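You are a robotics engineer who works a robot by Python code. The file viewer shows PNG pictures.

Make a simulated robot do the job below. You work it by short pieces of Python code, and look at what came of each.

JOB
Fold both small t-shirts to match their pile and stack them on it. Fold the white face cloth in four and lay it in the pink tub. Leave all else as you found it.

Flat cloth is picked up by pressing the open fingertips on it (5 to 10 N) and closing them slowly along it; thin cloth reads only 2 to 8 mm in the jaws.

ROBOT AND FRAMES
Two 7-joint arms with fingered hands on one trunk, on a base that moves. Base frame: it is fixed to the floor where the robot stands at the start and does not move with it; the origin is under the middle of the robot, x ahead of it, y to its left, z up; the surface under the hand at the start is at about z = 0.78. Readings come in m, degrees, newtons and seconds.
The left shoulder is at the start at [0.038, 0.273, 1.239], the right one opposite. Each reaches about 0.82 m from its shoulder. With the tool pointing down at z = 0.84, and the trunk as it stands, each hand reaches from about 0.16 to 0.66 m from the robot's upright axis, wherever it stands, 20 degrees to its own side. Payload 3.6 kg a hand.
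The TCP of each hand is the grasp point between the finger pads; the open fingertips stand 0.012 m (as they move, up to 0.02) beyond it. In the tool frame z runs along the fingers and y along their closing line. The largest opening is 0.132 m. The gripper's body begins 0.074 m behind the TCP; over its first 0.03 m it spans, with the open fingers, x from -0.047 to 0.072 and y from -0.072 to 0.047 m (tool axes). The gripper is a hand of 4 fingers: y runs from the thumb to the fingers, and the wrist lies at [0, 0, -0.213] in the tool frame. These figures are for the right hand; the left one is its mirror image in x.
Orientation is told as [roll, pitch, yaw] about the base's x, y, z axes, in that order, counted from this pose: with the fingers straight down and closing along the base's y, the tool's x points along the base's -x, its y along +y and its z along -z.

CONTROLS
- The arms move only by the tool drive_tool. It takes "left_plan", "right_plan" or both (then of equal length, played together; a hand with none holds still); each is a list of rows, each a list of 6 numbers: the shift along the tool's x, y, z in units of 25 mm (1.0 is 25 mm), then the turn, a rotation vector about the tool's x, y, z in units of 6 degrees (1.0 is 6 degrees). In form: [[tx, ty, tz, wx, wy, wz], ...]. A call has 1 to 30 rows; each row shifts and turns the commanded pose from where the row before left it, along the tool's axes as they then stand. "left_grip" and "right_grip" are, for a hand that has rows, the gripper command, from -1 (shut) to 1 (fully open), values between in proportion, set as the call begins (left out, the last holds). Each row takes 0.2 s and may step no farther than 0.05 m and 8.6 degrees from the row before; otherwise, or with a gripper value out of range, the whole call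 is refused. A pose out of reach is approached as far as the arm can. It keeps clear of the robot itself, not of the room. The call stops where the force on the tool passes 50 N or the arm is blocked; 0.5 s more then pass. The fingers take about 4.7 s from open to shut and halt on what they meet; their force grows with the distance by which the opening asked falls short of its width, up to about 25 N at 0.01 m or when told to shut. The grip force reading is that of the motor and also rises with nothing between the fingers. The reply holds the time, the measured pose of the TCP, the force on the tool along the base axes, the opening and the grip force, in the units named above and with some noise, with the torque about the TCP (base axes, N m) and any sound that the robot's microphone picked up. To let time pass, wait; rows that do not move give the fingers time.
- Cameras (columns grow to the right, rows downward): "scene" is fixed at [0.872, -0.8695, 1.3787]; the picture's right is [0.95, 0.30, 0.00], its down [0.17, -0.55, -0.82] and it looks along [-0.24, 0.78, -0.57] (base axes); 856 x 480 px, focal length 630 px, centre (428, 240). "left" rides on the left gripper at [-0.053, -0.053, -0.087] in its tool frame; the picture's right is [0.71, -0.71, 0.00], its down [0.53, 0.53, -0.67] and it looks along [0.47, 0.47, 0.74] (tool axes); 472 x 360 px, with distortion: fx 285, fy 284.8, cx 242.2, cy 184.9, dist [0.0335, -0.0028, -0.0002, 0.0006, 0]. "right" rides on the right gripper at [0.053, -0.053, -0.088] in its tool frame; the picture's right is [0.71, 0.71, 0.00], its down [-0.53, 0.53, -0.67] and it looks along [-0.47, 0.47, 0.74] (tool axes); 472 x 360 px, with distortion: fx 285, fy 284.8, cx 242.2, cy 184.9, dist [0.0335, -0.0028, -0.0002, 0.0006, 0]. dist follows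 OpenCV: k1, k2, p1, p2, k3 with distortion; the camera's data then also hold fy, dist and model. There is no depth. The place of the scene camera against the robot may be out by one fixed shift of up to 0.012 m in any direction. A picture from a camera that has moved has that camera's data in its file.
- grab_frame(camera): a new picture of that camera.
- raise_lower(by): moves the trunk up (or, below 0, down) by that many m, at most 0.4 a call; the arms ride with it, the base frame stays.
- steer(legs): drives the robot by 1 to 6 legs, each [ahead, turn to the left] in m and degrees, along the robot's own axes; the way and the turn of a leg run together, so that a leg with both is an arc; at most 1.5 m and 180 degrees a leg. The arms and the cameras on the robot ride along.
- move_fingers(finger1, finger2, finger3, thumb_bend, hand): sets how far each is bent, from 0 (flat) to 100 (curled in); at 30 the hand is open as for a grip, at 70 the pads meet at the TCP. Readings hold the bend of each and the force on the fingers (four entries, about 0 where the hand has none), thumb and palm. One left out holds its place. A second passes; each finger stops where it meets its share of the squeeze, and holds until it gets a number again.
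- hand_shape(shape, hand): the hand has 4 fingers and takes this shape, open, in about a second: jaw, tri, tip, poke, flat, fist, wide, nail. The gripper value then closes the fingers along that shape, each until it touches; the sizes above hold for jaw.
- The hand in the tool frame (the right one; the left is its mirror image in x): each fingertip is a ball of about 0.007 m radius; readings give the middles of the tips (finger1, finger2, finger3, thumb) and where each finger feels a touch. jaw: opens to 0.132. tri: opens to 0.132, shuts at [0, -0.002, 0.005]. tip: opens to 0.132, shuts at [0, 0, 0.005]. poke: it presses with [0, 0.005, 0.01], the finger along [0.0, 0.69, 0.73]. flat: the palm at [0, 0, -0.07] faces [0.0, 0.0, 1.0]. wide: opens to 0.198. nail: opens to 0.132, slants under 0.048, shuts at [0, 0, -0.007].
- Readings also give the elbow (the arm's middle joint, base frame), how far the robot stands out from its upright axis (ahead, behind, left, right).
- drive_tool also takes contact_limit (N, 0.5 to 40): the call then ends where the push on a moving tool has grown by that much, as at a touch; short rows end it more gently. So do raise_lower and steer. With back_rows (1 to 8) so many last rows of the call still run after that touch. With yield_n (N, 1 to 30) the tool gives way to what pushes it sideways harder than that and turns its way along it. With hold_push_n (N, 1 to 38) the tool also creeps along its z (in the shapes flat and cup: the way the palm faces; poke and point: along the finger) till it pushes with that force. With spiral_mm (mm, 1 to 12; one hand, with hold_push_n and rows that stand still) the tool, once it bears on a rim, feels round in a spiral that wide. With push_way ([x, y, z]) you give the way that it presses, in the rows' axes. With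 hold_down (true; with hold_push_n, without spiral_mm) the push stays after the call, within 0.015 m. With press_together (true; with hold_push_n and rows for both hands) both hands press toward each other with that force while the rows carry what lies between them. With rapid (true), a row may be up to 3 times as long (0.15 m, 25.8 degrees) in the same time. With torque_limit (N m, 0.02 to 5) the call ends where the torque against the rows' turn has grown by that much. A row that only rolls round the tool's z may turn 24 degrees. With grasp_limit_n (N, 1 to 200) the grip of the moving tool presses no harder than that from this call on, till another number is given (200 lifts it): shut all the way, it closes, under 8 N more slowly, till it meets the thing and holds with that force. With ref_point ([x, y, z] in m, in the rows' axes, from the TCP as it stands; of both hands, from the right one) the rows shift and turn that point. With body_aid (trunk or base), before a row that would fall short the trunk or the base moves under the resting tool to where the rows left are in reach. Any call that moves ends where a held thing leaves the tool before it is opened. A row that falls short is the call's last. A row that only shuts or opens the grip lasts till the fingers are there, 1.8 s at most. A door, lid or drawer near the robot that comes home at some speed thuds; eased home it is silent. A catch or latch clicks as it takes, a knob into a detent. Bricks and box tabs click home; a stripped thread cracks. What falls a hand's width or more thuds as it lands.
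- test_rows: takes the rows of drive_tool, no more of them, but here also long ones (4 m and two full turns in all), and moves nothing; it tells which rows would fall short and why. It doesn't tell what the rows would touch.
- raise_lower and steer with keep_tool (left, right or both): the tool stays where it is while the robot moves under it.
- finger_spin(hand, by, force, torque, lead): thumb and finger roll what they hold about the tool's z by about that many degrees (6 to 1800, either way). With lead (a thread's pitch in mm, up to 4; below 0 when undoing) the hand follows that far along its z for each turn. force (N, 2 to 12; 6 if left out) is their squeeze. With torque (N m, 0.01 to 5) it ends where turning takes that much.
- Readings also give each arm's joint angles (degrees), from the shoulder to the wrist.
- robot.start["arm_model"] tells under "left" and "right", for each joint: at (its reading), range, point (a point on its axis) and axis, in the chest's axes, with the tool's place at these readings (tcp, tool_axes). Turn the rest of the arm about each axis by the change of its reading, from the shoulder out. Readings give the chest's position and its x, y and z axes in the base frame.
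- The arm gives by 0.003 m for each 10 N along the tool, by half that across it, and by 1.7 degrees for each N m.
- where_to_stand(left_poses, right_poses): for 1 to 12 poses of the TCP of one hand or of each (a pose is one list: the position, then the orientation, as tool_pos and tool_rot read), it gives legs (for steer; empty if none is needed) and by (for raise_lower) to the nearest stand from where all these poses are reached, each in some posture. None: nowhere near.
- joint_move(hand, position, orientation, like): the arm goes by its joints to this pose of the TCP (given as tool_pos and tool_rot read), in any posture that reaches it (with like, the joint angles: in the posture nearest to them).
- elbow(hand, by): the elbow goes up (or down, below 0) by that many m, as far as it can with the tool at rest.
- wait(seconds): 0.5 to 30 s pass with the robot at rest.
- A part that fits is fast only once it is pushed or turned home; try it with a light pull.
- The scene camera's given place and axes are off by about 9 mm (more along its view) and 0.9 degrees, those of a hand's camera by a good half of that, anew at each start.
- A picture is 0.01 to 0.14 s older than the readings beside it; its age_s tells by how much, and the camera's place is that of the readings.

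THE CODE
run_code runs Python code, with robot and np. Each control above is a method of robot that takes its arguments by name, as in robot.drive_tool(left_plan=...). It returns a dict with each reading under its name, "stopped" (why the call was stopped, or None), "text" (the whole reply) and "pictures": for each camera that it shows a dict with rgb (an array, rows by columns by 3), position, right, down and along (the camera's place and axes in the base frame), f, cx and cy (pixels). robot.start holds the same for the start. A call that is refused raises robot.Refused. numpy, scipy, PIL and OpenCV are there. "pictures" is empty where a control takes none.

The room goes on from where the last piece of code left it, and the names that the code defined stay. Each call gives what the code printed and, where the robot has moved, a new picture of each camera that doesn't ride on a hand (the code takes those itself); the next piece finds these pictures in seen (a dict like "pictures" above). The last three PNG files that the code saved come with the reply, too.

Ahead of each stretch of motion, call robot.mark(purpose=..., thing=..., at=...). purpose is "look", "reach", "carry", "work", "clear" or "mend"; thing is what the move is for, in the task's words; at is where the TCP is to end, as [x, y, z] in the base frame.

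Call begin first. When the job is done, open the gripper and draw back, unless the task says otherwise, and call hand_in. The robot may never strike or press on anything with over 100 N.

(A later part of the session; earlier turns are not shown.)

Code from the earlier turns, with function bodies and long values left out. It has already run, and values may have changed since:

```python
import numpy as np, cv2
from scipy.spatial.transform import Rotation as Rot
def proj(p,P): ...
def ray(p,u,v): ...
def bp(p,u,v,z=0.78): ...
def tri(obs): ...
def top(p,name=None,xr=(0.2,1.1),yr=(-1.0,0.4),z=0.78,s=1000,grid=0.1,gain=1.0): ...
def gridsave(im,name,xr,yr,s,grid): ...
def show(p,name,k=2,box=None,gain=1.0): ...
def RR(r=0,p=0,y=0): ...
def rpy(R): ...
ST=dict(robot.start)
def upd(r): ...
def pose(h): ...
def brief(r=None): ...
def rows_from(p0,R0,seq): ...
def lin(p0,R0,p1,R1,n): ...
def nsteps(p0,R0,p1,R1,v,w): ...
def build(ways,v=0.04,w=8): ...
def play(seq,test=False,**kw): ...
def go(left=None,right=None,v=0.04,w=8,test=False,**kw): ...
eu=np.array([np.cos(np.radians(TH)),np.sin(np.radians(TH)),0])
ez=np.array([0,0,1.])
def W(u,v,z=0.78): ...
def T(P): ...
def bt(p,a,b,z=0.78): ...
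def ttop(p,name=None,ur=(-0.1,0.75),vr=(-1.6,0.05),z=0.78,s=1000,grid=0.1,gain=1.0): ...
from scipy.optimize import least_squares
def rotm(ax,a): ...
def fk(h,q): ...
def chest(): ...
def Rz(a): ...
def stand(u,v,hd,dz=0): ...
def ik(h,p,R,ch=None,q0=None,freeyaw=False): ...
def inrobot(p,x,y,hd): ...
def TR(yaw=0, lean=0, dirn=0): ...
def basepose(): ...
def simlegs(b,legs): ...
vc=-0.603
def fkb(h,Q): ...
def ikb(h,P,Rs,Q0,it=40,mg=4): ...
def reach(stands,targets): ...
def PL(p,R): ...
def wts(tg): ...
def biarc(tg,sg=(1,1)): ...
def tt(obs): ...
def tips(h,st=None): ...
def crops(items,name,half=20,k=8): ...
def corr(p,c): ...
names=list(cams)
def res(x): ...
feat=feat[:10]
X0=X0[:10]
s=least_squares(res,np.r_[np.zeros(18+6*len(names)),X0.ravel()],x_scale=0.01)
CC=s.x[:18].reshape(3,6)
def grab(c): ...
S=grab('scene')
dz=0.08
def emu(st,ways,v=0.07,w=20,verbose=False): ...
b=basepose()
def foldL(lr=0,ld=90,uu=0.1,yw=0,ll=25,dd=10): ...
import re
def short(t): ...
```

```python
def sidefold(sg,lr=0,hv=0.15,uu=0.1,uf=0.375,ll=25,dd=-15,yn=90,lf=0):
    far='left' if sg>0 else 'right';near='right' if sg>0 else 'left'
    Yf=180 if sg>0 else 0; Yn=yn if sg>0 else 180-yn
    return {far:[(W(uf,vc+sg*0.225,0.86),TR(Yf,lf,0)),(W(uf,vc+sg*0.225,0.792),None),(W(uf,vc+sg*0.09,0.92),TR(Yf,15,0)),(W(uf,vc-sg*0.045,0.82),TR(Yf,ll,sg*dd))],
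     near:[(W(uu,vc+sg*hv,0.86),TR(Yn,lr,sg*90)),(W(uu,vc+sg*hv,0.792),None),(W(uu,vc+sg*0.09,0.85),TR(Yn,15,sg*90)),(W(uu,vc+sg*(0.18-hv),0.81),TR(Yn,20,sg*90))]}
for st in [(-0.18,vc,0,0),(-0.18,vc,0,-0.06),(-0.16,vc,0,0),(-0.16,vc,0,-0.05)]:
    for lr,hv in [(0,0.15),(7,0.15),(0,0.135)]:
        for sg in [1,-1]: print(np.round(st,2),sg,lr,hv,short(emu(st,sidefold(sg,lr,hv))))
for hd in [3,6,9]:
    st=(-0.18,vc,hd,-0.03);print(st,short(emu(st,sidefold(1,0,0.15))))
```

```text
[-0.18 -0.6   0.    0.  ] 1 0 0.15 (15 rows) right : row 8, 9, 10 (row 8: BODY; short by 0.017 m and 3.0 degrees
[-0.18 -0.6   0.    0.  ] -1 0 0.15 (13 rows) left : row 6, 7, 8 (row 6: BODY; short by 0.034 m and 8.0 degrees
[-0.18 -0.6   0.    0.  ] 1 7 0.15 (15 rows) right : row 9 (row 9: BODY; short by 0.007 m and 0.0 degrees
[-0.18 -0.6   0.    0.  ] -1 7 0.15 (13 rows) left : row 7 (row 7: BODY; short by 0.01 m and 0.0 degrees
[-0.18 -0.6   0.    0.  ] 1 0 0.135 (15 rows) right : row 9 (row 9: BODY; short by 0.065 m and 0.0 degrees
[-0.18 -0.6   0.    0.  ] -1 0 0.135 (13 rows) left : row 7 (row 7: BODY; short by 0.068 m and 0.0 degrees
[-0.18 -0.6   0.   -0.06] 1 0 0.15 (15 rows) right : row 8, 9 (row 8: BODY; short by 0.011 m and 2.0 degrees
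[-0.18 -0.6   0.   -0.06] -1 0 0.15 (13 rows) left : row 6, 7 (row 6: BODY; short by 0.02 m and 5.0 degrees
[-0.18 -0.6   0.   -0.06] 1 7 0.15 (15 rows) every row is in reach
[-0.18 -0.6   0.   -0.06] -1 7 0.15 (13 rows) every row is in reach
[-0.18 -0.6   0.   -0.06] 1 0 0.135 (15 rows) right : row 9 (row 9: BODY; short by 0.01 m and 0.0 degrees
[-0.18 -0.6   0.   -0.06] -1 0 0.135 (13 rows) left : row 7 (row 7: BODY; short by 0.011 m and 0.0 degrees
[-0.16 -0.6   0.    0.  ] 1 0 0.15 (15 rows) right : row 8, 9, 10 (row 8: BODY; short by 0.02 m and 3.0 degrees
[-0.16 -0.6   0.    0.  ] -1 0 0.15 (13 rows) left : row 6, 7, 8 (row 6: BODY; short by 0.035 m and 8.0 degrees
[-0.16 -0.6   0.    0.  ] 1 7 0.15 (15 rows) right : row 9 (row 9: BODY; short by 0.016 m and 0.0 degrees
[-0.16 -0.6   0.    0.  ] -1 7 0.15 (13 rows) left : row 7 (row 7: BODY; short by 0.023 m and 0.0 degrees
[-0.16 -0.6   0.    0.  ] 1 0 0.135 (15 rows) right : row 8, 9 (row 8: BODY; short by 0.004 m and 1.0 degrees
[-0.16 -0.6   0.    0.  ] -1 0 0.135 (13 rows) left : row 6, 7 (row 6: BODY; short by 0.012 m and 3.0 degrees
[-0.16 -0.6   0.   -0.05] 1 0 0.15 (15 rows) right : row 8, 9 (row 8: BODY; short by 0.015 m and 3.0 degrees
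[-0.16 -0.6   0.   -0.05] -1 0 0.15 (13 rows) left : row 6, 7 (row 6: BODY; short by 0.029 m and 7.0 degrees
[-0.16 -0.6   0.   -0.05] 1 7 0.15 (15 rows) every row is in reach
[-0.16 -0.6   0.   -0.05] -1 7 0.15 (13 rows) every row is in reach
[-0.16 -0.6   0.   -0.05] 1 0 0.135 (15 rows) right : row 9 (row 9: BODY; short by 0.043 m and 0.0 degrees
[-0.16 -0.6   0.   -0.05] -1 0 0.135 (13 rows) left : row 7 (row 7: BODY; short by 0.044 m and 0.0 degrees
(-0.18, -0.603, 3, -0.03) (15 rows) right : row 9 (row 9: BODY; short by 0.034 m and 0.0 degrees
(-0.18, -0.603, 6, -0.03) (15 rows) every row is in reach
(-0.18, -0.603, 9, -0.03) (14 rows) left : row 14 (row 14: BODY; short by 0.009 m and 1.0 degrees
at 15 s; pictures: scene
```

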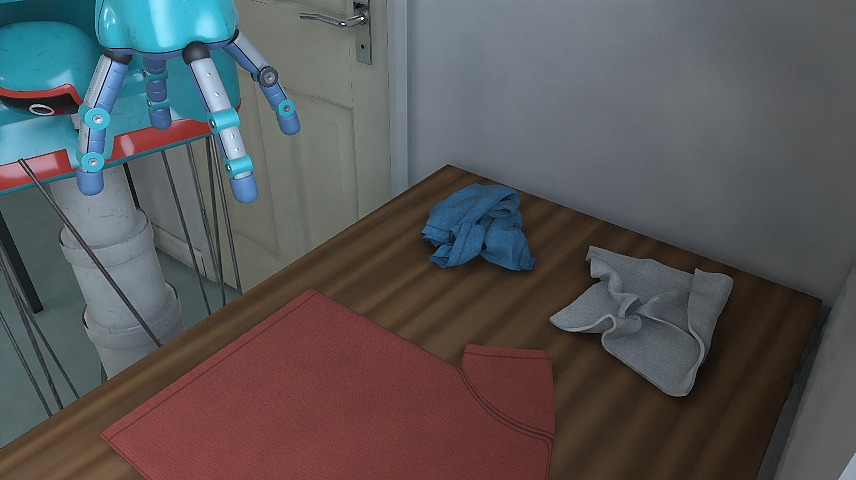

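```python
def mk(purpose,thing,p): robot.mark(purpose=purpose,thing=thing,at=[round(float(x),4) for x in p])
def G(op): return float(np.clip(op/0.132*2-1,-1,1))
vc=-0.602
mk('reach','red t-shirt',W(0.383,-0.370,0.80))
r=upd(robot.steer(legs=[[0.038,0],[0,16]]));print(r['stopped'],basepose())
for h in ['left','right']:
    r=upd(robot.hand_shape(shape='tip',hand=h));print(ST[h+'_fingertips'],ST[h+'_bend'])
wl=[(W(0.383,-0.370,0.91),TR(110))];wr=[(W(0.11,-0.45,0.91),TR(90))]
go(left=wl,right=wr,test=True)
```

```text
None [-0.18041089 -0.59415011  3.7       ]
[[-0.0942, -0.0003, -0.0079], [0.0003, 0.073, 0.005], [0.094, -0.0004, -0.0084], [-0.0006, -0.0733, 0.0045]] [8.0, 30.0, 8.0, 25.0]
[[0.0934, 0.0, -0.007], [0.0008, 0.072, 0.0056], [-0.0925, 0.0, -0.0074], [0.0004, -0.073, 0.005]] [9.0, 30.0, 9.0, 26.0]
every row is in reach
left fingertips at the last pose, as now bent (base frame): [[0.809, -0.177, 0.919], [0.735, -0.273, 0.905], [0.808, -0.369, 0.919], [0.881, -0.274, 0.905]]
right fingertips at the last pose, as now bent (base frame): [[0.491, -0.34, 0.918], [0.456, -0.228, 0.906], [0.556, -0.166, 0.918], [0.592, -0.278, 0.906]]
at 19 s; pictures: scene
```

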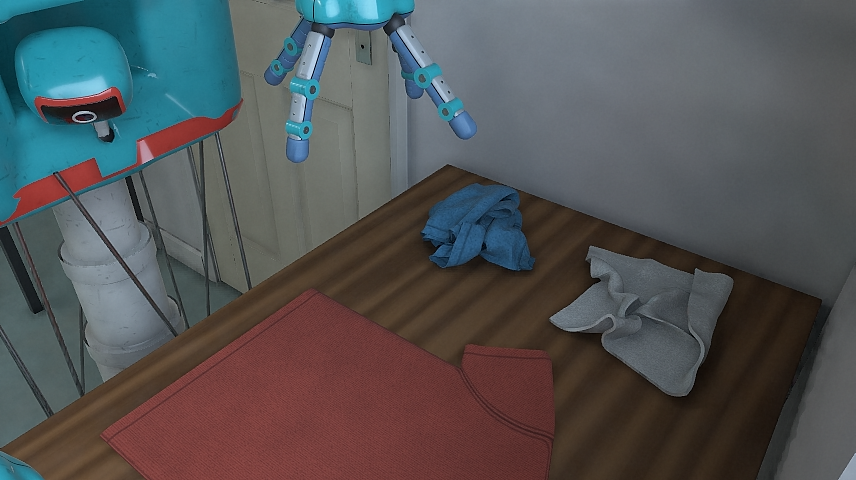

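```python
L4=grab('left');ttop(L4,'a.png',ur=(-0.05,0.72),vr=(-1.2,-0.2),z=0.782,s=1200,gain=1.3)
r=go(left=wl,right=wr,left_grip=G(0.036),right_grip=G(0.036));
r=upd(robot.raise_lower(by=-0.06));brief(r)
for h in ['left','right']: print(T(pose(h)[0]).round(4),ST[h+'_fingertips'],ST[h+'_bend'])
L=grab('left');R=grab('right');show(L,'b.png');show(R,'c.png')
```

```text
left [0.8076, -0.2733, 0.8501] [0.0, 0.1, 89.8] F [0.1, 0.0, 0.2] gap 0.0352 gf 0.0 j [92.8, 34.8, -108.0, 63.1, -67.1, 63.2, 56.4] el [0.64, -0.068, 1.184]
right [0.523, -0.2533, 0.8518] [-0.1, 0.2, 69.3] F [0.0, 0.3, 0.2] gap 0.0368 gf 0.0 j [83.9, -2.7, -78.9, 83.8, -102.6, 86.1, 105.9] el [0.4701, -0.5361, 1.0929]
t 23.7 base [0.2017, -0.2869, -16.7] out [0.63, 0.26, 0.42, 0.36] chest [0.2095, -0.2917, 1.1465]
[ 0.3826 -0.3701  0.8501] [[-0.0921, -0.0004, -0.0061], [-0.0003, 0.0243, 0.0048], [0.0918, -0.0005, -0.0063], [-0.0004, -0.0246, 0.0051]] [9.0, 59.0, 9.0, 59.0]
[ 0.1089 -0.4506  0.8518] [[0.0944, -0.0006, -0.0071], [-0.0003, 0.0244, 0.0043], [-0.0946, 0.0003, -0.0071], [0.0004, -0.025, 0.0047]] [7.0, 59.0, 7.0, 59.0]
at 24 s; pictures: scene, a.png, b.png, c.png
```

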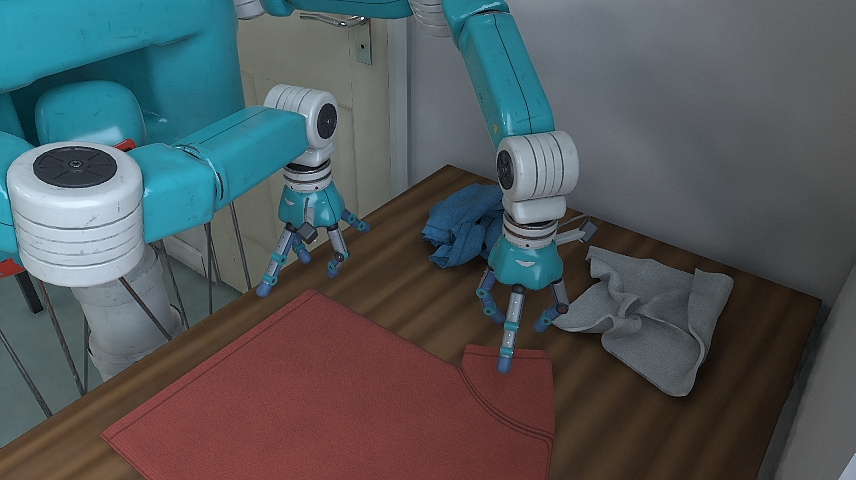

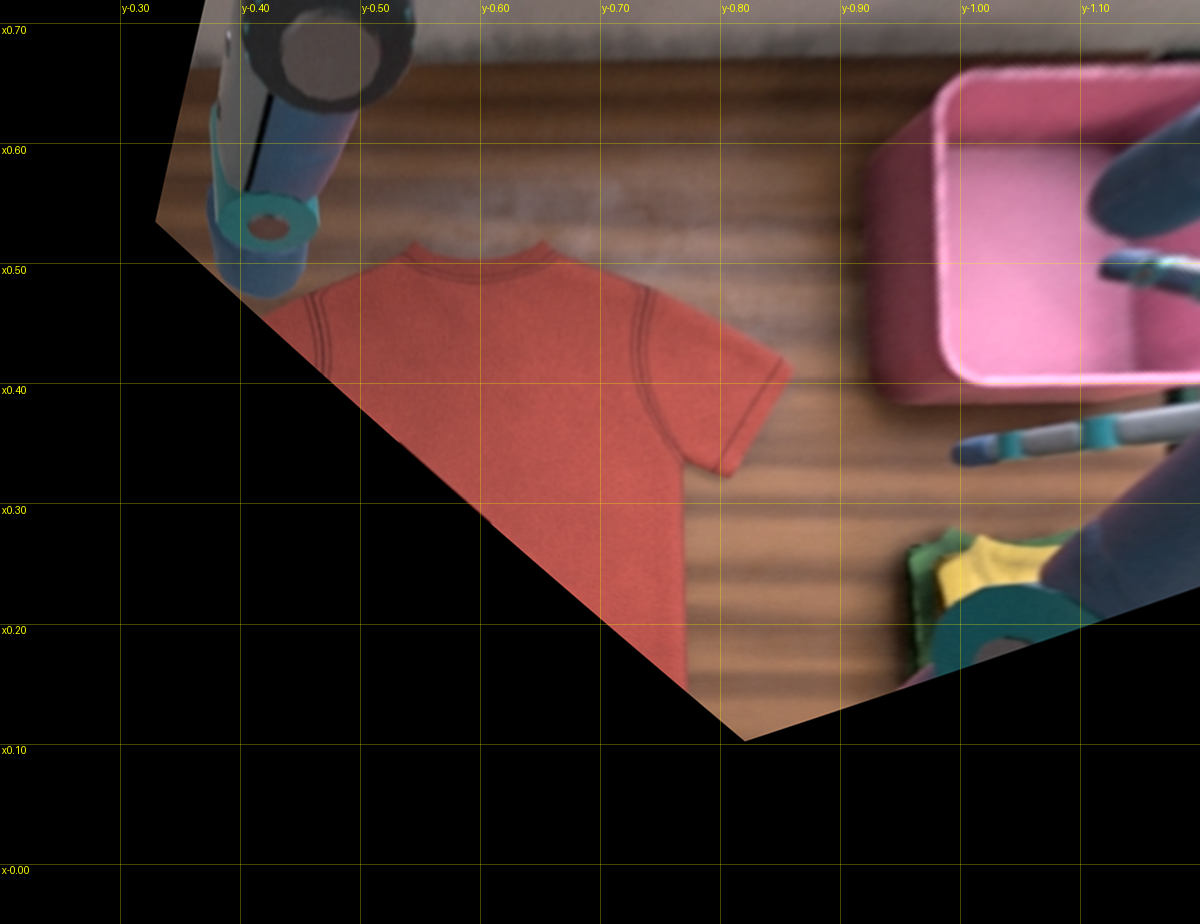

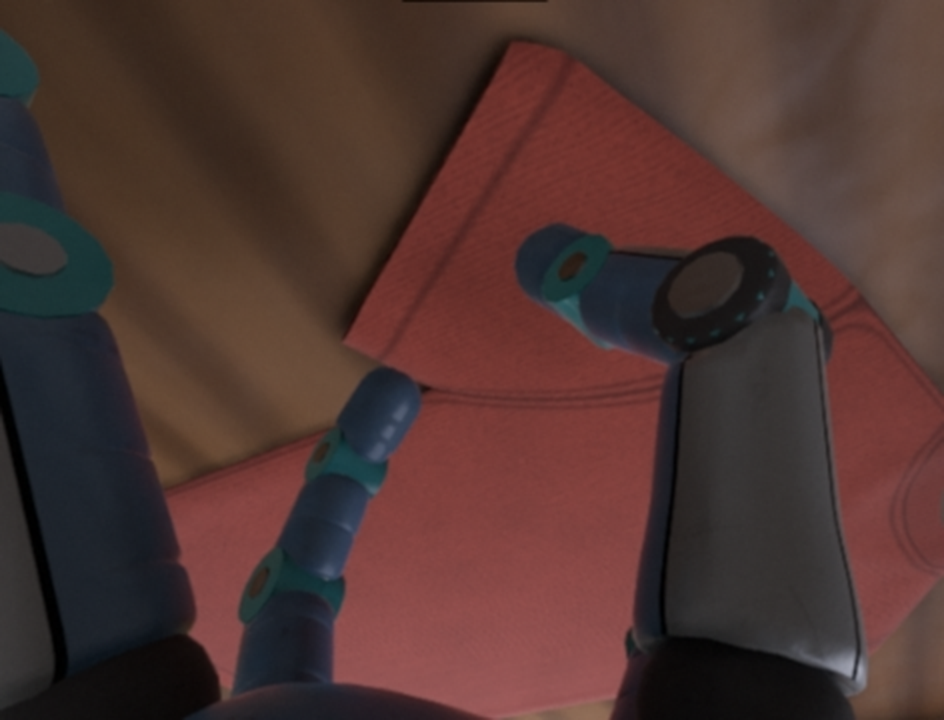

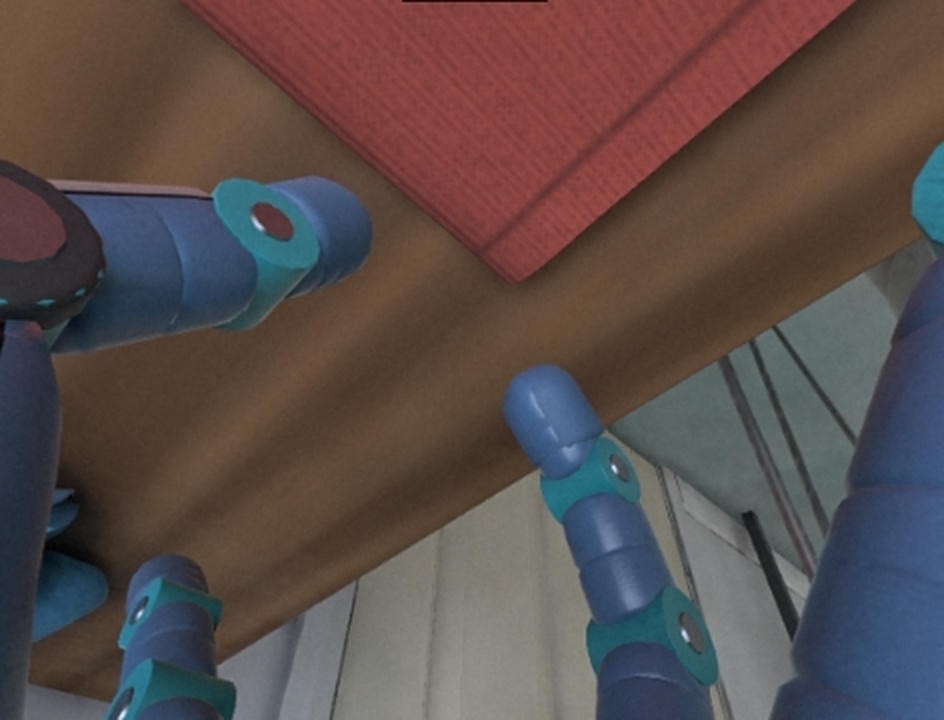

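```python
print('hem corner',bt(R,258,142,0.781),'side',bt(R,100,5,0.781),'hem',bt(R,420,5,0.781))
print('cuff',bt(L,256,20,0.781),bt(L,172,171,0.781),'armpit',bt(L,213,195,0.781))
print(emu((*basepose(),-0.06),dict(left=[(W(0.383,-0.372,0.79),None)],right=[(W(0.108,-0.449,0.79),None)])))
```

```text
hem corner [ 0.0753 -0.438   0.781 ] side [ 0.1739 -0.4377  0.781 ] hem [ 0.0764 -0.5335  0.781 ]
cuff [ 0.4103 -0.3375  0.781 ] [ 0.3201 -0.3991  0.781 ] armpit [ 0.335  -0.4319  0.781 ]
(1 rows) every row is in reach
at 24 s; pictures: scene
```

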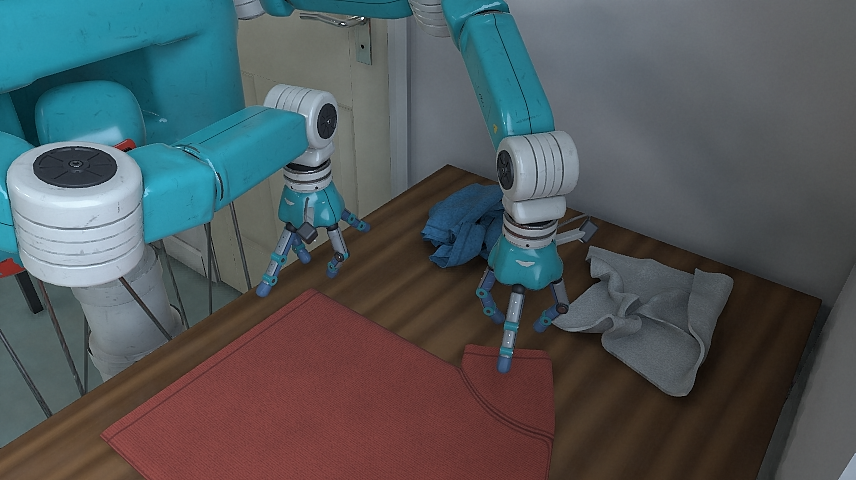

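```python
def tp(h): return T(pose(h)[0]).round(4)
def info(hs=('left','right')):
    for h in hs: print(h,tp(h),'F',ST[h+'_contact_force'],'gap',ST[h+'_finger_gap'],'gf',ST[h+'_grip_force'],'ff',ST[h+'_finger forces'],'j',np.round(ST[h+'_joint angles']).astype(int))
def still(hs,n,**kw):
    r=upd(robot.drive_tool(**{h+'_plan':[[0]*6]*n for h in hs},**kw))
    if r['stopped']: print('STOPPED',r['stopped'])
    return r
def shift(d,n,extra=0,**kw):
    a={}
    for h in d:
        R=pose(h)[1];a[h+'_plan']=[[float(x) for x in R.T@np.array(d[h])/n/0.025]+[0,0,0]]*n+[[0]*6]*extra
    r=upd(robot.drive_tool(**a,**kw))
    if r['stopped']: print('STOPPED',r['stopped'])
    return r
mk('reach','red t-shirt',W(0.383,-0.372,0.792))
r=go(left=[(W(0.383,-0.372,0.803),None)],right=[(W(0.109,-0.450,0.803),None)],v=0.02);info()
r=still(['left','right'],4,hold_push_n=6);info();print(r['text'][:600])
L=grab('left');R=grab('right');show(L,'b.png');show(R,'c.png')
```

```text
left [ 0.3832 -0.3711  0.8028] F [0.1, 0.2, 0.1] gap 0.0352 gf 0.0 ff [0.0, 0.1, 0.0, 0.0, 0.0, 0.0] j [  88   31 -109   58  -68   60   55]
right [ 0.1094 -0.4493  0.8024] F [-0.1, 0.2, 0.1] gap 0.0368 gf 0.1 ff [0.1, 0.0, 0.1, 0.0, 0.0, 0.1] j [  80   -5  -84   79 -106   82  104]
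left [ 0.3835 -0.3719  0.7954] F [-0.8, 0.5, 5.3] gap 0.0368 gf 0.1 ff [0.0, 0.0, 0.0, 0.0, 0.1, 0.0] j [  87   30 -108   57  -68   60   54]
right [ 0.1093 -0.4497  0.7933] F [0.1, 0.0, 0.2] gap 0.0368 gf 0.0 ff [0.0, 0.0, 0.0, 0.0, 0.1, 0.0] j [  79   -5  -85   78 -106   81  104]
time: 26.1
left_tool_pos: [0.8078, -0.2753, 0.7954]
left_tool_rot: [0.1, 0.1, 89.8]
left_contact_force: [-0.8, 0.5, 5.3]
left_mean force: [-0.28, 0.21, 2.14]
left_wrist_torque: [-0.03, 0.08, 0.01]
left_finger_gap: 0.0368
left_grip_force: 0.1
left_shape: tip
left_bend: [9.0, 59.0, 9.0, 59.0]
left_finger forces: [0.0, 0.0, 0.0, 0.0, 0.1, 0.0]
left_fingertips: [[-0.0921, -0.0004, -0.0061], [-0.0003, 0.0243, 0.0048], [0.0918, -0.0005, -0.0063], [0.0, -0.0237, 0.0049]]
left_joint angles: [87.0, 30.1, -108.5, 56.6, -68.4, 60.0, 54.4]
left_elbow: [0.6379, -0.082, 1.145]
right_tool_pos: [0.5237, -0.25
at 27 s; pictures: scene, b.png, c.png
```

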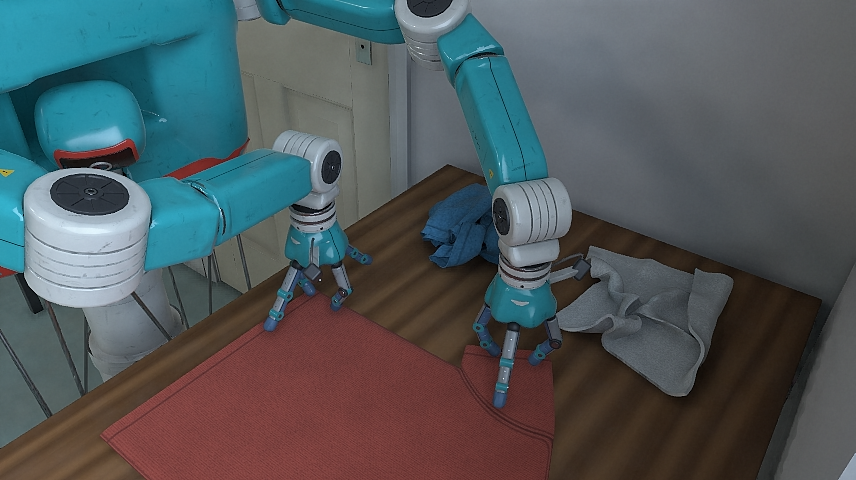

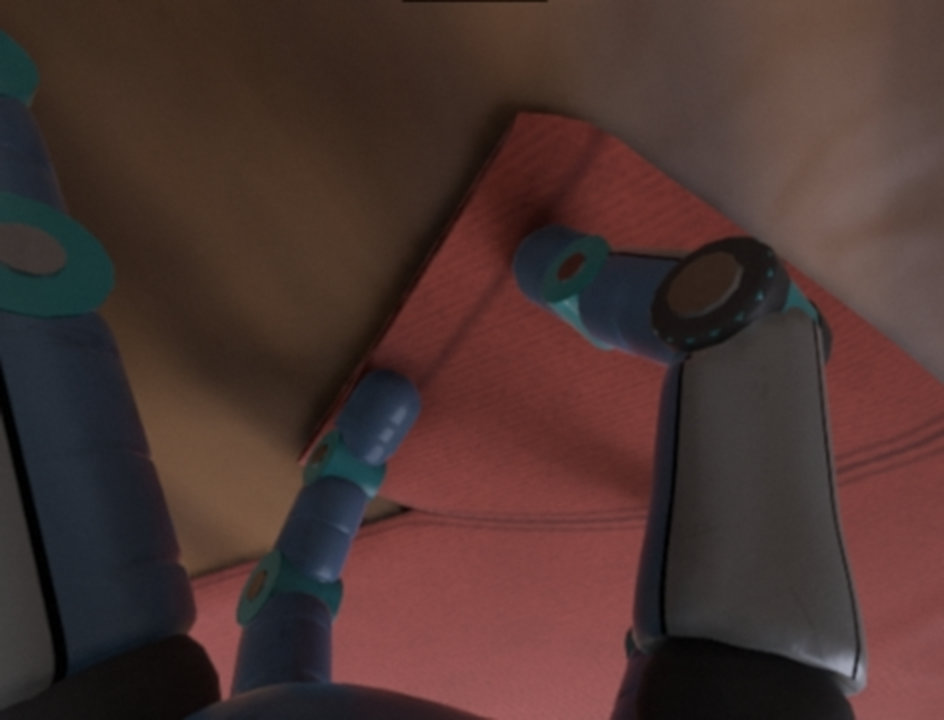

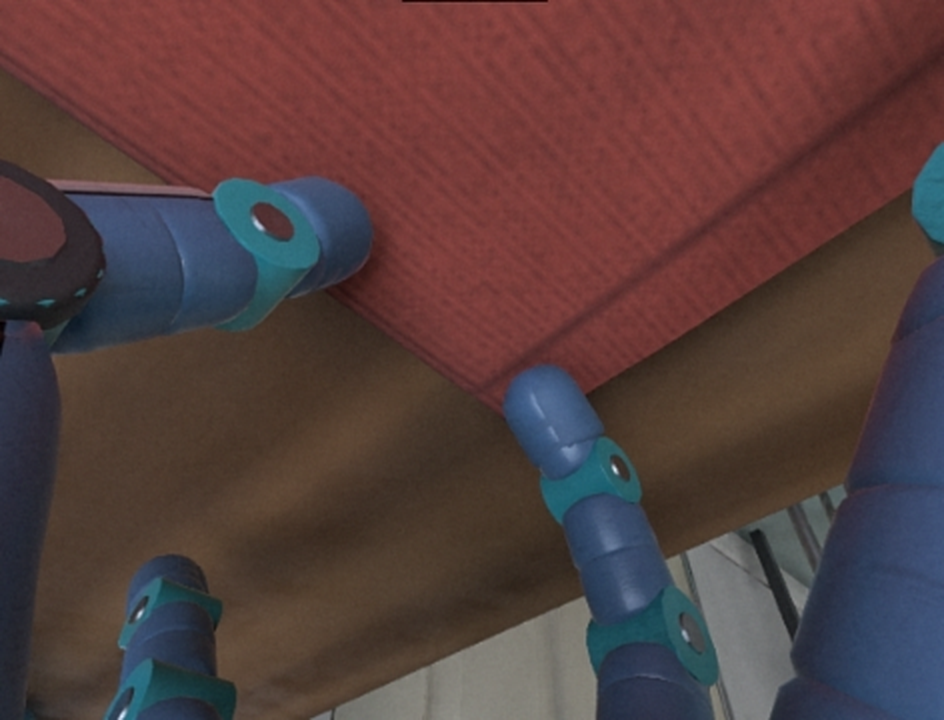

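```python
r=still(['left','right'],4,hold_push_n=6);info()
if ST['right_contact_force'][2]>3.5:
    r=shift({'left':np.zeros(3),'right':0.016*eu},6,extra=3,hold_push_n=6,left_grip=-1,right_grip=-1);info()
L=grab('left');R=grab('right');show(L,'b.png');show(R,'c.png')
```

```text
left [ 0.3832 -0.3721  0.7954] F [-0.2, 0.8, 6.1] gap 0.0371 gf 0.1 ff [0.1, 0.0, 0.1, 0.1, 0.1, 0.0] j [  87   30 -108   57  -68   60   54]
right [ 0.1088 -0.449   0.7913] F [0.5, 0.1, 7.7] gap 0.0371 gf 0.1 ff [0.0, 0.0, 0.0, 0.1, 0.1, 0.1] j [  79   -5  -85   78 -107   80  103]
left [ 0.384  -0.3725  0.7958] F [-0.4, 0.1, 5.8] gap 0.0 gf 24.4 ff [0.1, 0.0, 0.0, 0.0, 0.0, 0.0] j [  87   30 -108   56  -68   60   54]
right [ 0.1257 -0.449   0.7926] F [-0.3, -0.2, 5.0] gap 0.0 gf 24.7 ff [0.1, 0.0, 0.0, 0.0, 0.1, 0.0] j [  79   -5  -84   76 -106   80  100]
at 30 s; pictures: scene, b.png, c.png
```

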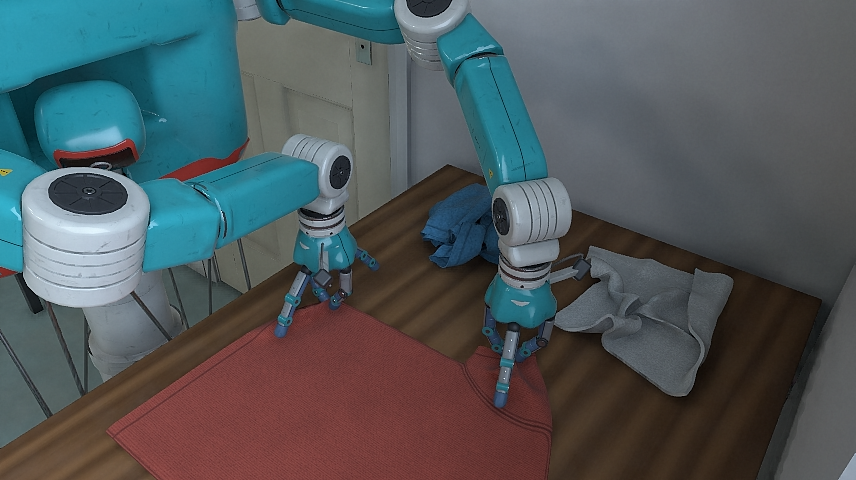

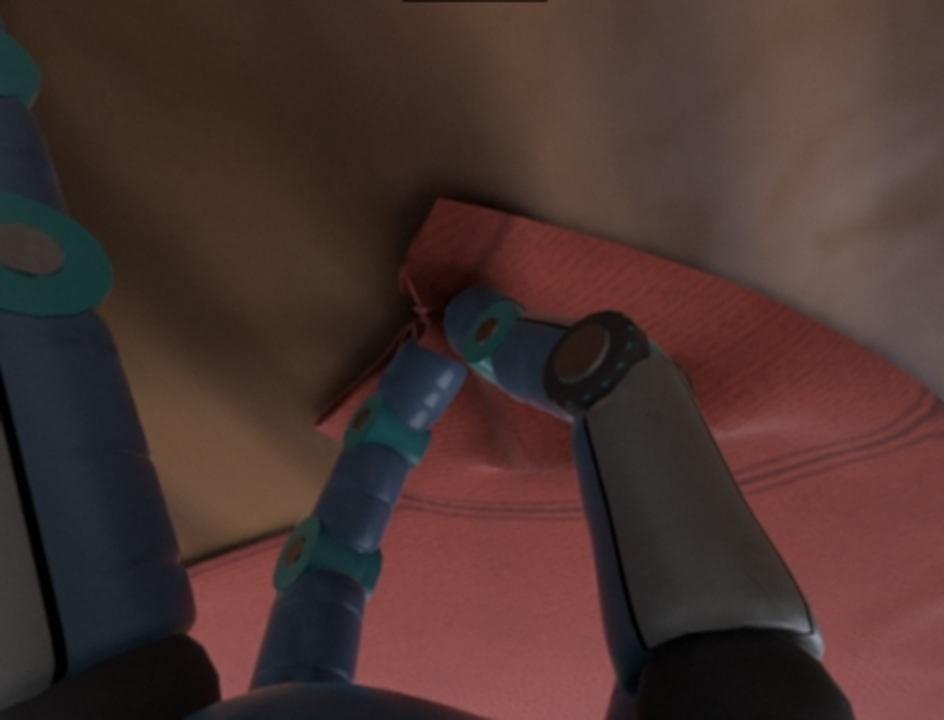

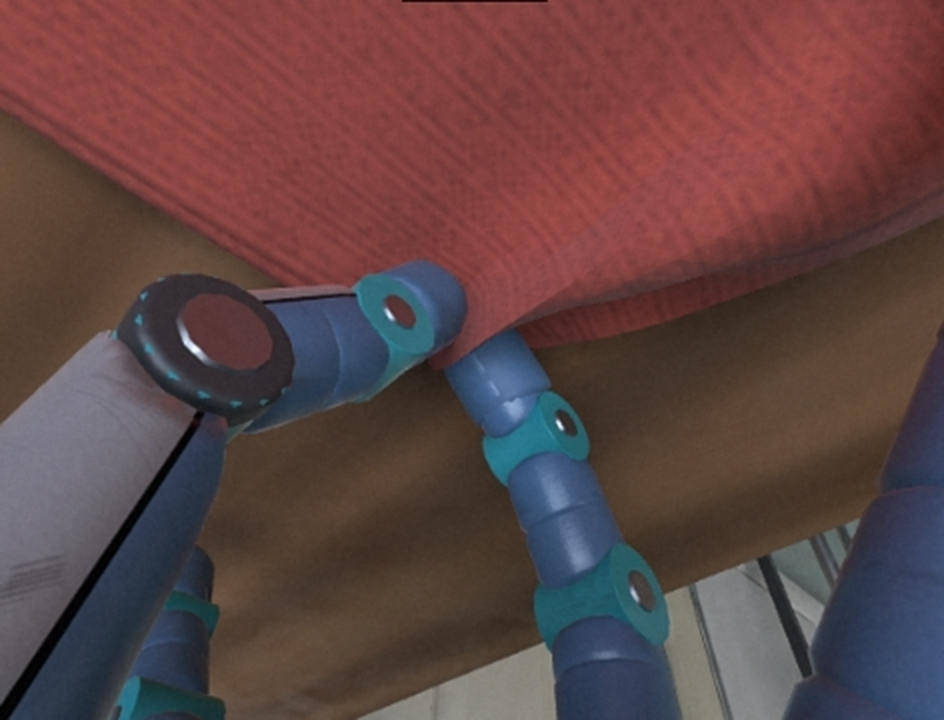

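```python
def arcseq(p0,p1,R0,R1,ths,hk=0.85):
    # p0,p1 world; half ellipse from p0 to p1
    r=np.linalg.norm((p1-p0)[:2])/2;rv=Rot.from_matrix(R0.T@R1).as_rotvec();out=[]
    for th in ths:
        a=np.radians(th);s=(1-np.cos(a))/2
        out.append((p0+(p1-p0)*s+ez*hk*r*np.sin(a),R0@Rot.from_rotvec(rv*s).as_matrix()))
    return out
pl0,Rl0=pose('left');pr0,Rr0=pose('right')
pl1=W(0.384,-0.650,0.815);Rl1=TR(75,25,-15);pr1=W(0.120,-0.573,0.806);Rr1=TR(90,10,90)
ths=np.arange(10,181,10)
sq={'left':arcseq(pl0,pl1,Rl0,Rl1,ths,0.8),'right':arcseq(pr0,pr1,Rr0,Rr1,ths,0.85)}
t=play(sq,test=True)
if 'every row' in t['text']:
    mk('work','red t-shirt',pl1)
    r=play({h:sq[h][:9] for h in sq});info()
    L=grab('left');R=grab('right');show(L,'b.png');show(R,'c.png')
```

```text
every row is in reach
left fingertips at the last pose, as now bent (base frame): [[0.761, -0.462, 0.815], [0.706, -0.531, 0.804], [0.66, -0.604, 0.813], [0.716, -0.539, 0.809]]
right fingertips at the last pose, as now bent (base frame): [[0.459, -0.455, 0.792], [0.482, -0.368, 0.799], [0.521, -0.291, 0.823], [0.495, -0.373, 0.798]]
left [ 0.383  -0.5109  0.9135] F [0.0, -0.5, -0.2] gap 0.0 gf 25.4 ff [0.1, 0.0, 0.0, 0.0, 0.0, 0.0] j [ 103   26 -106   72  -76   58   62]
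right [ 0.1222 -0.5114  0.8502] F [0.5, 0.3, -0.2] gap 0.0 gf 24.8 ff [0.0, 0.0, 0.0, 0.0, 0.0, 0.0] j [  80   12  -80  101 -106   82  108]
at 34 s; pictures: scene, b.png, c.png
```

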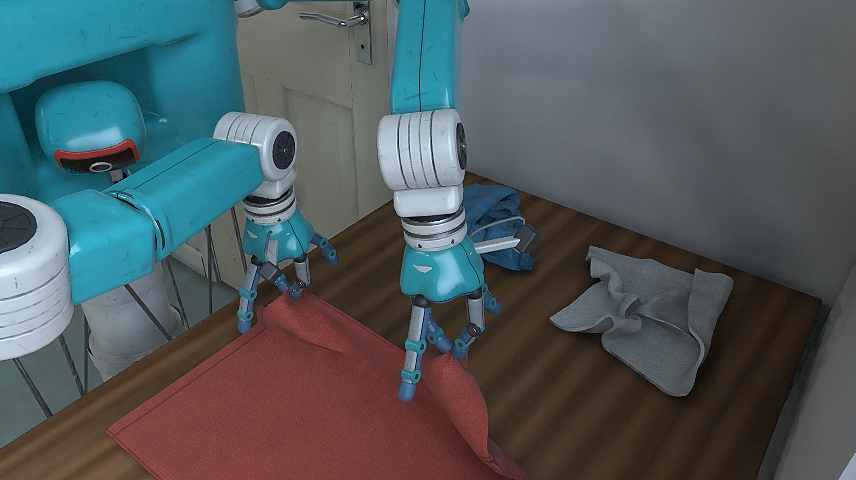

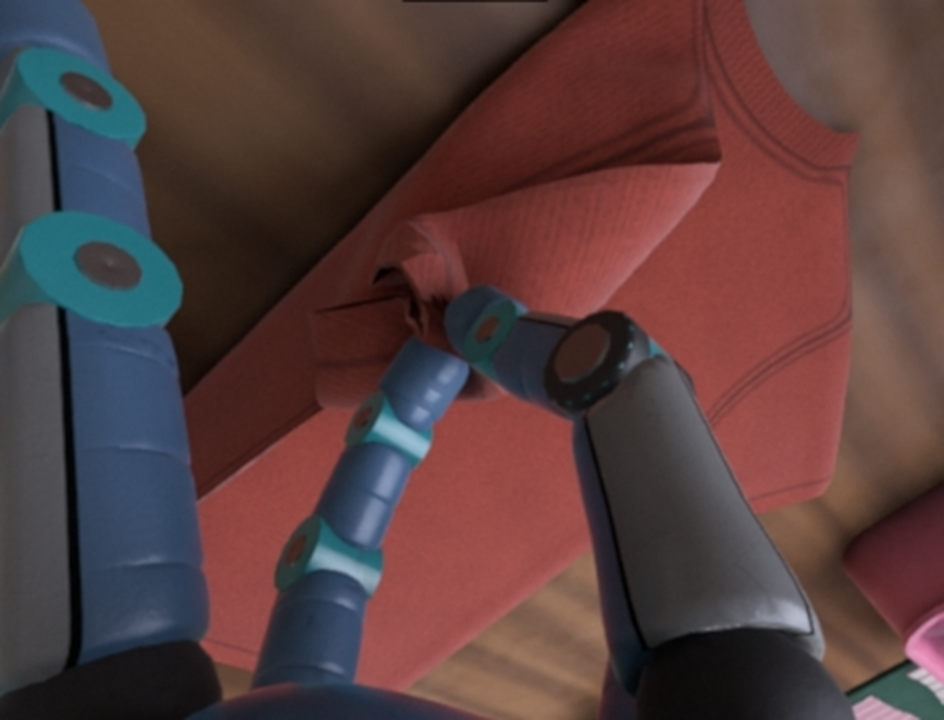

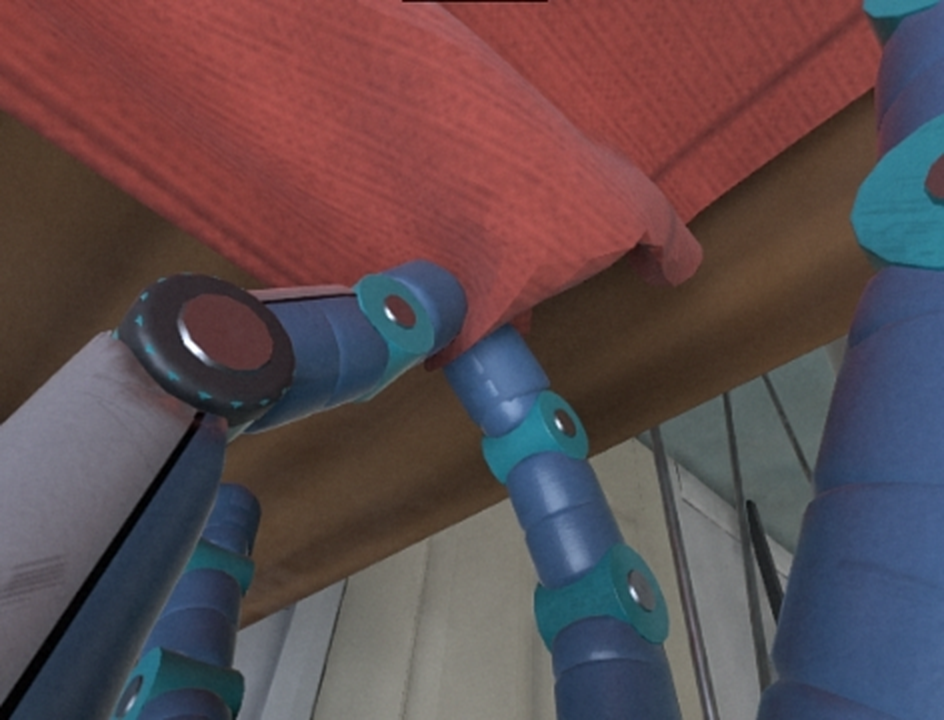

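```python
S=grab('scene');show(S,'a.png',k=4,box=(180,200,580,480),gain=1.4)
def fin(ll,dd,yl):
    return dict(left=[(W(0.384,-0.58,0.90),TR(yl,ll*0.8,dd)),(W(0.384,-0.65,0.825),TR(yl,ll,dd))],right=[(W(0.121,-0.545,0.845),TR(90,38,90)),(W(0.12,-0.573,0.822),TR(90,45,90))])
b=basepose()
for hd in [b[2],-10,-20,-30]:
    for ll,dd in [(30,30),(35,50),(45,60),(45,75)]:
        print(round(hd),ll,dd,short(emu((b[0],b[1]+0.0007*(b[2]-hd),hd,-0.06),fin(ll,dd,85),v=0.04,w=12)))
```

```text
4 30 30 (6 rows) left : row 5, 6 (row 5: BODY; short by 0.02 m and 1.0 degrees 
4 35 50 (6 rows) left : row 4, 5, 6 (row 4: BODY; short by 0.034 m and 2.0 degrees 
4 45 60 (6 rows) left : row 3, 4, 5, 6 (row 3: BODY; short by 0.018 m and 9.0 degrees 
4 45 75 (7 rows) left : row 3, 4, 5, 6, 7 (row 3: BODY; short by 0.009 m and 5.0 degrees 
-10 30 30 (6 rows) every row is in reach
-10 35 50 (6 rows) left : row 6 (row 6: BODY; short by 0.011 m and 1.0 degrees 
-10 45 60 (6 rows) left : row 5, 6 (row 5: BODY; short by 0.021 m and 2.0 degrees 
-10 45 75 (7 rows) left : row 5, 6, 7 (row 5: BODY; short by 0.029 m and 3.0 degrees 
-20 30 30 (7 rows) every row is in reach
-20 35 50 (7 rows) every row is in reach
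-20 45 60 (7 rows) every row is in reach
-20 45 75 (7 rows) left : row 7 (row 7: the arm is stretched; short by 0.033 m and 3.0 degrees 
-30 30 30 (9 rows) every row is in reach
-30 35 50 (9 rows) every row is in reach
-30 45 60 (9 rows) every row is in reach
-30 45 75 (9 rows) every row is in reach
at 42 s; pictures: scene, a.png
```

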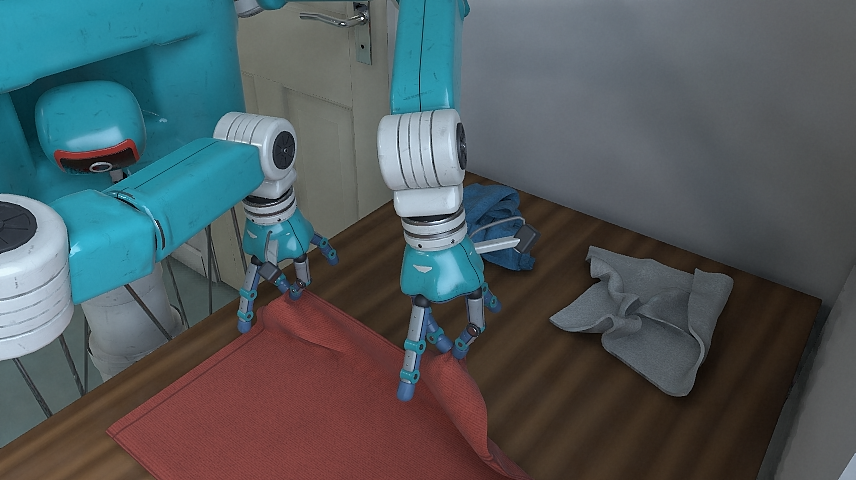

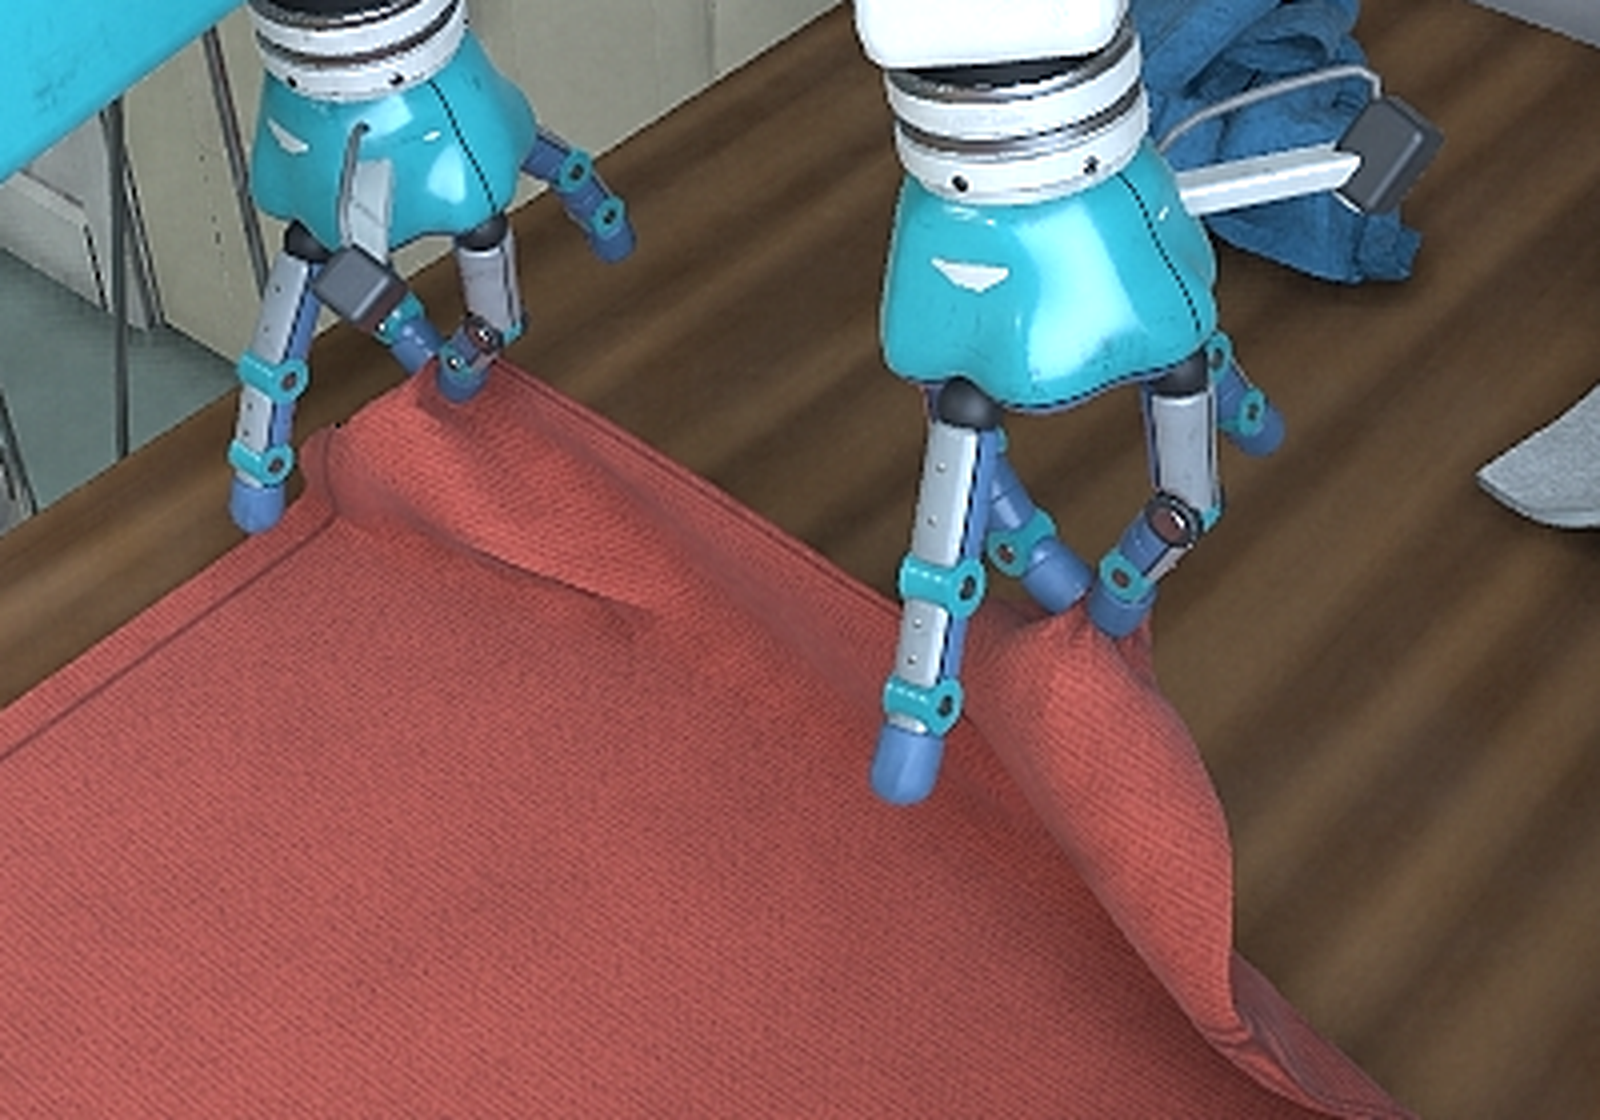

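```python
mk('work','red t-shirt',W(0.384,-0.65,0.825))
r=upd(robot.steer(legs=[[0,-28]],keep_tool='both'));print(r['stopped'],basepose());info()
r=upd(robot.move_fingers(hand='right',finger1=56));print(r['stopped'],ST['right_fingertips'],ST['right_bend'])
r=upd(robot.move_fingers(hand='left',finger3=56));print(r['stopped'],ST['left_fingertips'],ST['left_bend']);info()
wl=[(W(0.384,-0.55,0.925),TR(88,42,70))];wr=[(W(0.121,-0.535,0.865),TR(90,55,90))]
t=go(left=wl,right=wr,test=True)
if 'every row' in t['text']:
    r=go(left=wl,right=wr,w=6);info()
L=grab('left');R=grab('right');show(L,'b.png');show(R,'c.png')
S=grab('scene');show(S,'a.png',k=4,box=(130,200,530,480),gain=1.4)
```

```text
None [ -0.1811018   -0.58139069 -11.7       ]
left [ 0.3803 -0.5099  0.9128] F [0.1, 0.0, -0.3] gap 0.0 gf 25.1 ff [0.0, 0.0, 0.0, 0.0, 0.1, 0.0] j [ 106   46 -114   94  -82   53   80]
right [ 0.1198 -0.5109  0.8504] F [0.5, 0.2, 0.2] gap 0.0 gf 25.4 ff [0.1, 0.0, 0.1, 0.0, 0.0, 0.0] j [  83    0  -80   90 -104   81   95]
None [[0.0409, 0.0001, 0.01], [-0.0006, 0.0077, 0.0051], [-0.0745, 0.0005, 0.0033], [0.0001, -0.0049, 0.0061]] [48.0, 69.0, 28.0, 70.0]
None [[-0.0836, 0.0001, 0.0022], [-0.0005, 0.009, 0.0056], [0.0511, 0.0004, 0.0124], [-0.0004, -0.0048, 0.0054]] [19.0, 70.0, 42.0, 70.0]
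left [ 0.3803 -0.5096  0.9127] F [-0.2, 0.4, -0.2] gap 0.0678 gf 0.1 ff [0.1, 0.0, 0.1, 0.1, 0.0, 0.0] j [ 106   46 -114   94  -82   53   80]
right [ 0.1194 -0.5108  0.8503] F [0.5, 0.1, 0.0] gap 0.015 gf 0.1 ff [0.0, 0.0, 0.1, 0.1, 0.0, 0.0] j [  83    0  -80   90 -104   81   95]
every row is in reach
left fingertips at the last pose, as now bent (base frame): [[0.765, -0.381, 0.978], [0.741, -0.437, 0.92], [0.74, -0.473, 0.885], [0.753, -0.442, 0.922]]
right fingertips at the last pose, as now bent (base frame): [[0.5, -0.349, 0.837], [0.499, -0.33, 0.862], [0.521, -0.293, 0.924], [0.51, -0.333, 0.861]]
left [ 0.3842 -0.5501  0.925 ] F [0.0, -0.4, -0.2] gap 0.0678 gf 0.1 ff [0.1, 0.1, 0.0, 0.0, 0.0, 0.0] j [ 107   10 -120   57  -77   90   70]
right [ 0.1206 -0.5342  0.8645] F [3.9, 1.1, 0.5] gap 0.015 gf 0.2 ff [0.0, 0.0, 0.0, 0.0, 0.1, 0.0] j [  55   26  -73  111 -108   40   73]
at 52 s; pictures: scene, b.png, c.png, a.png
```

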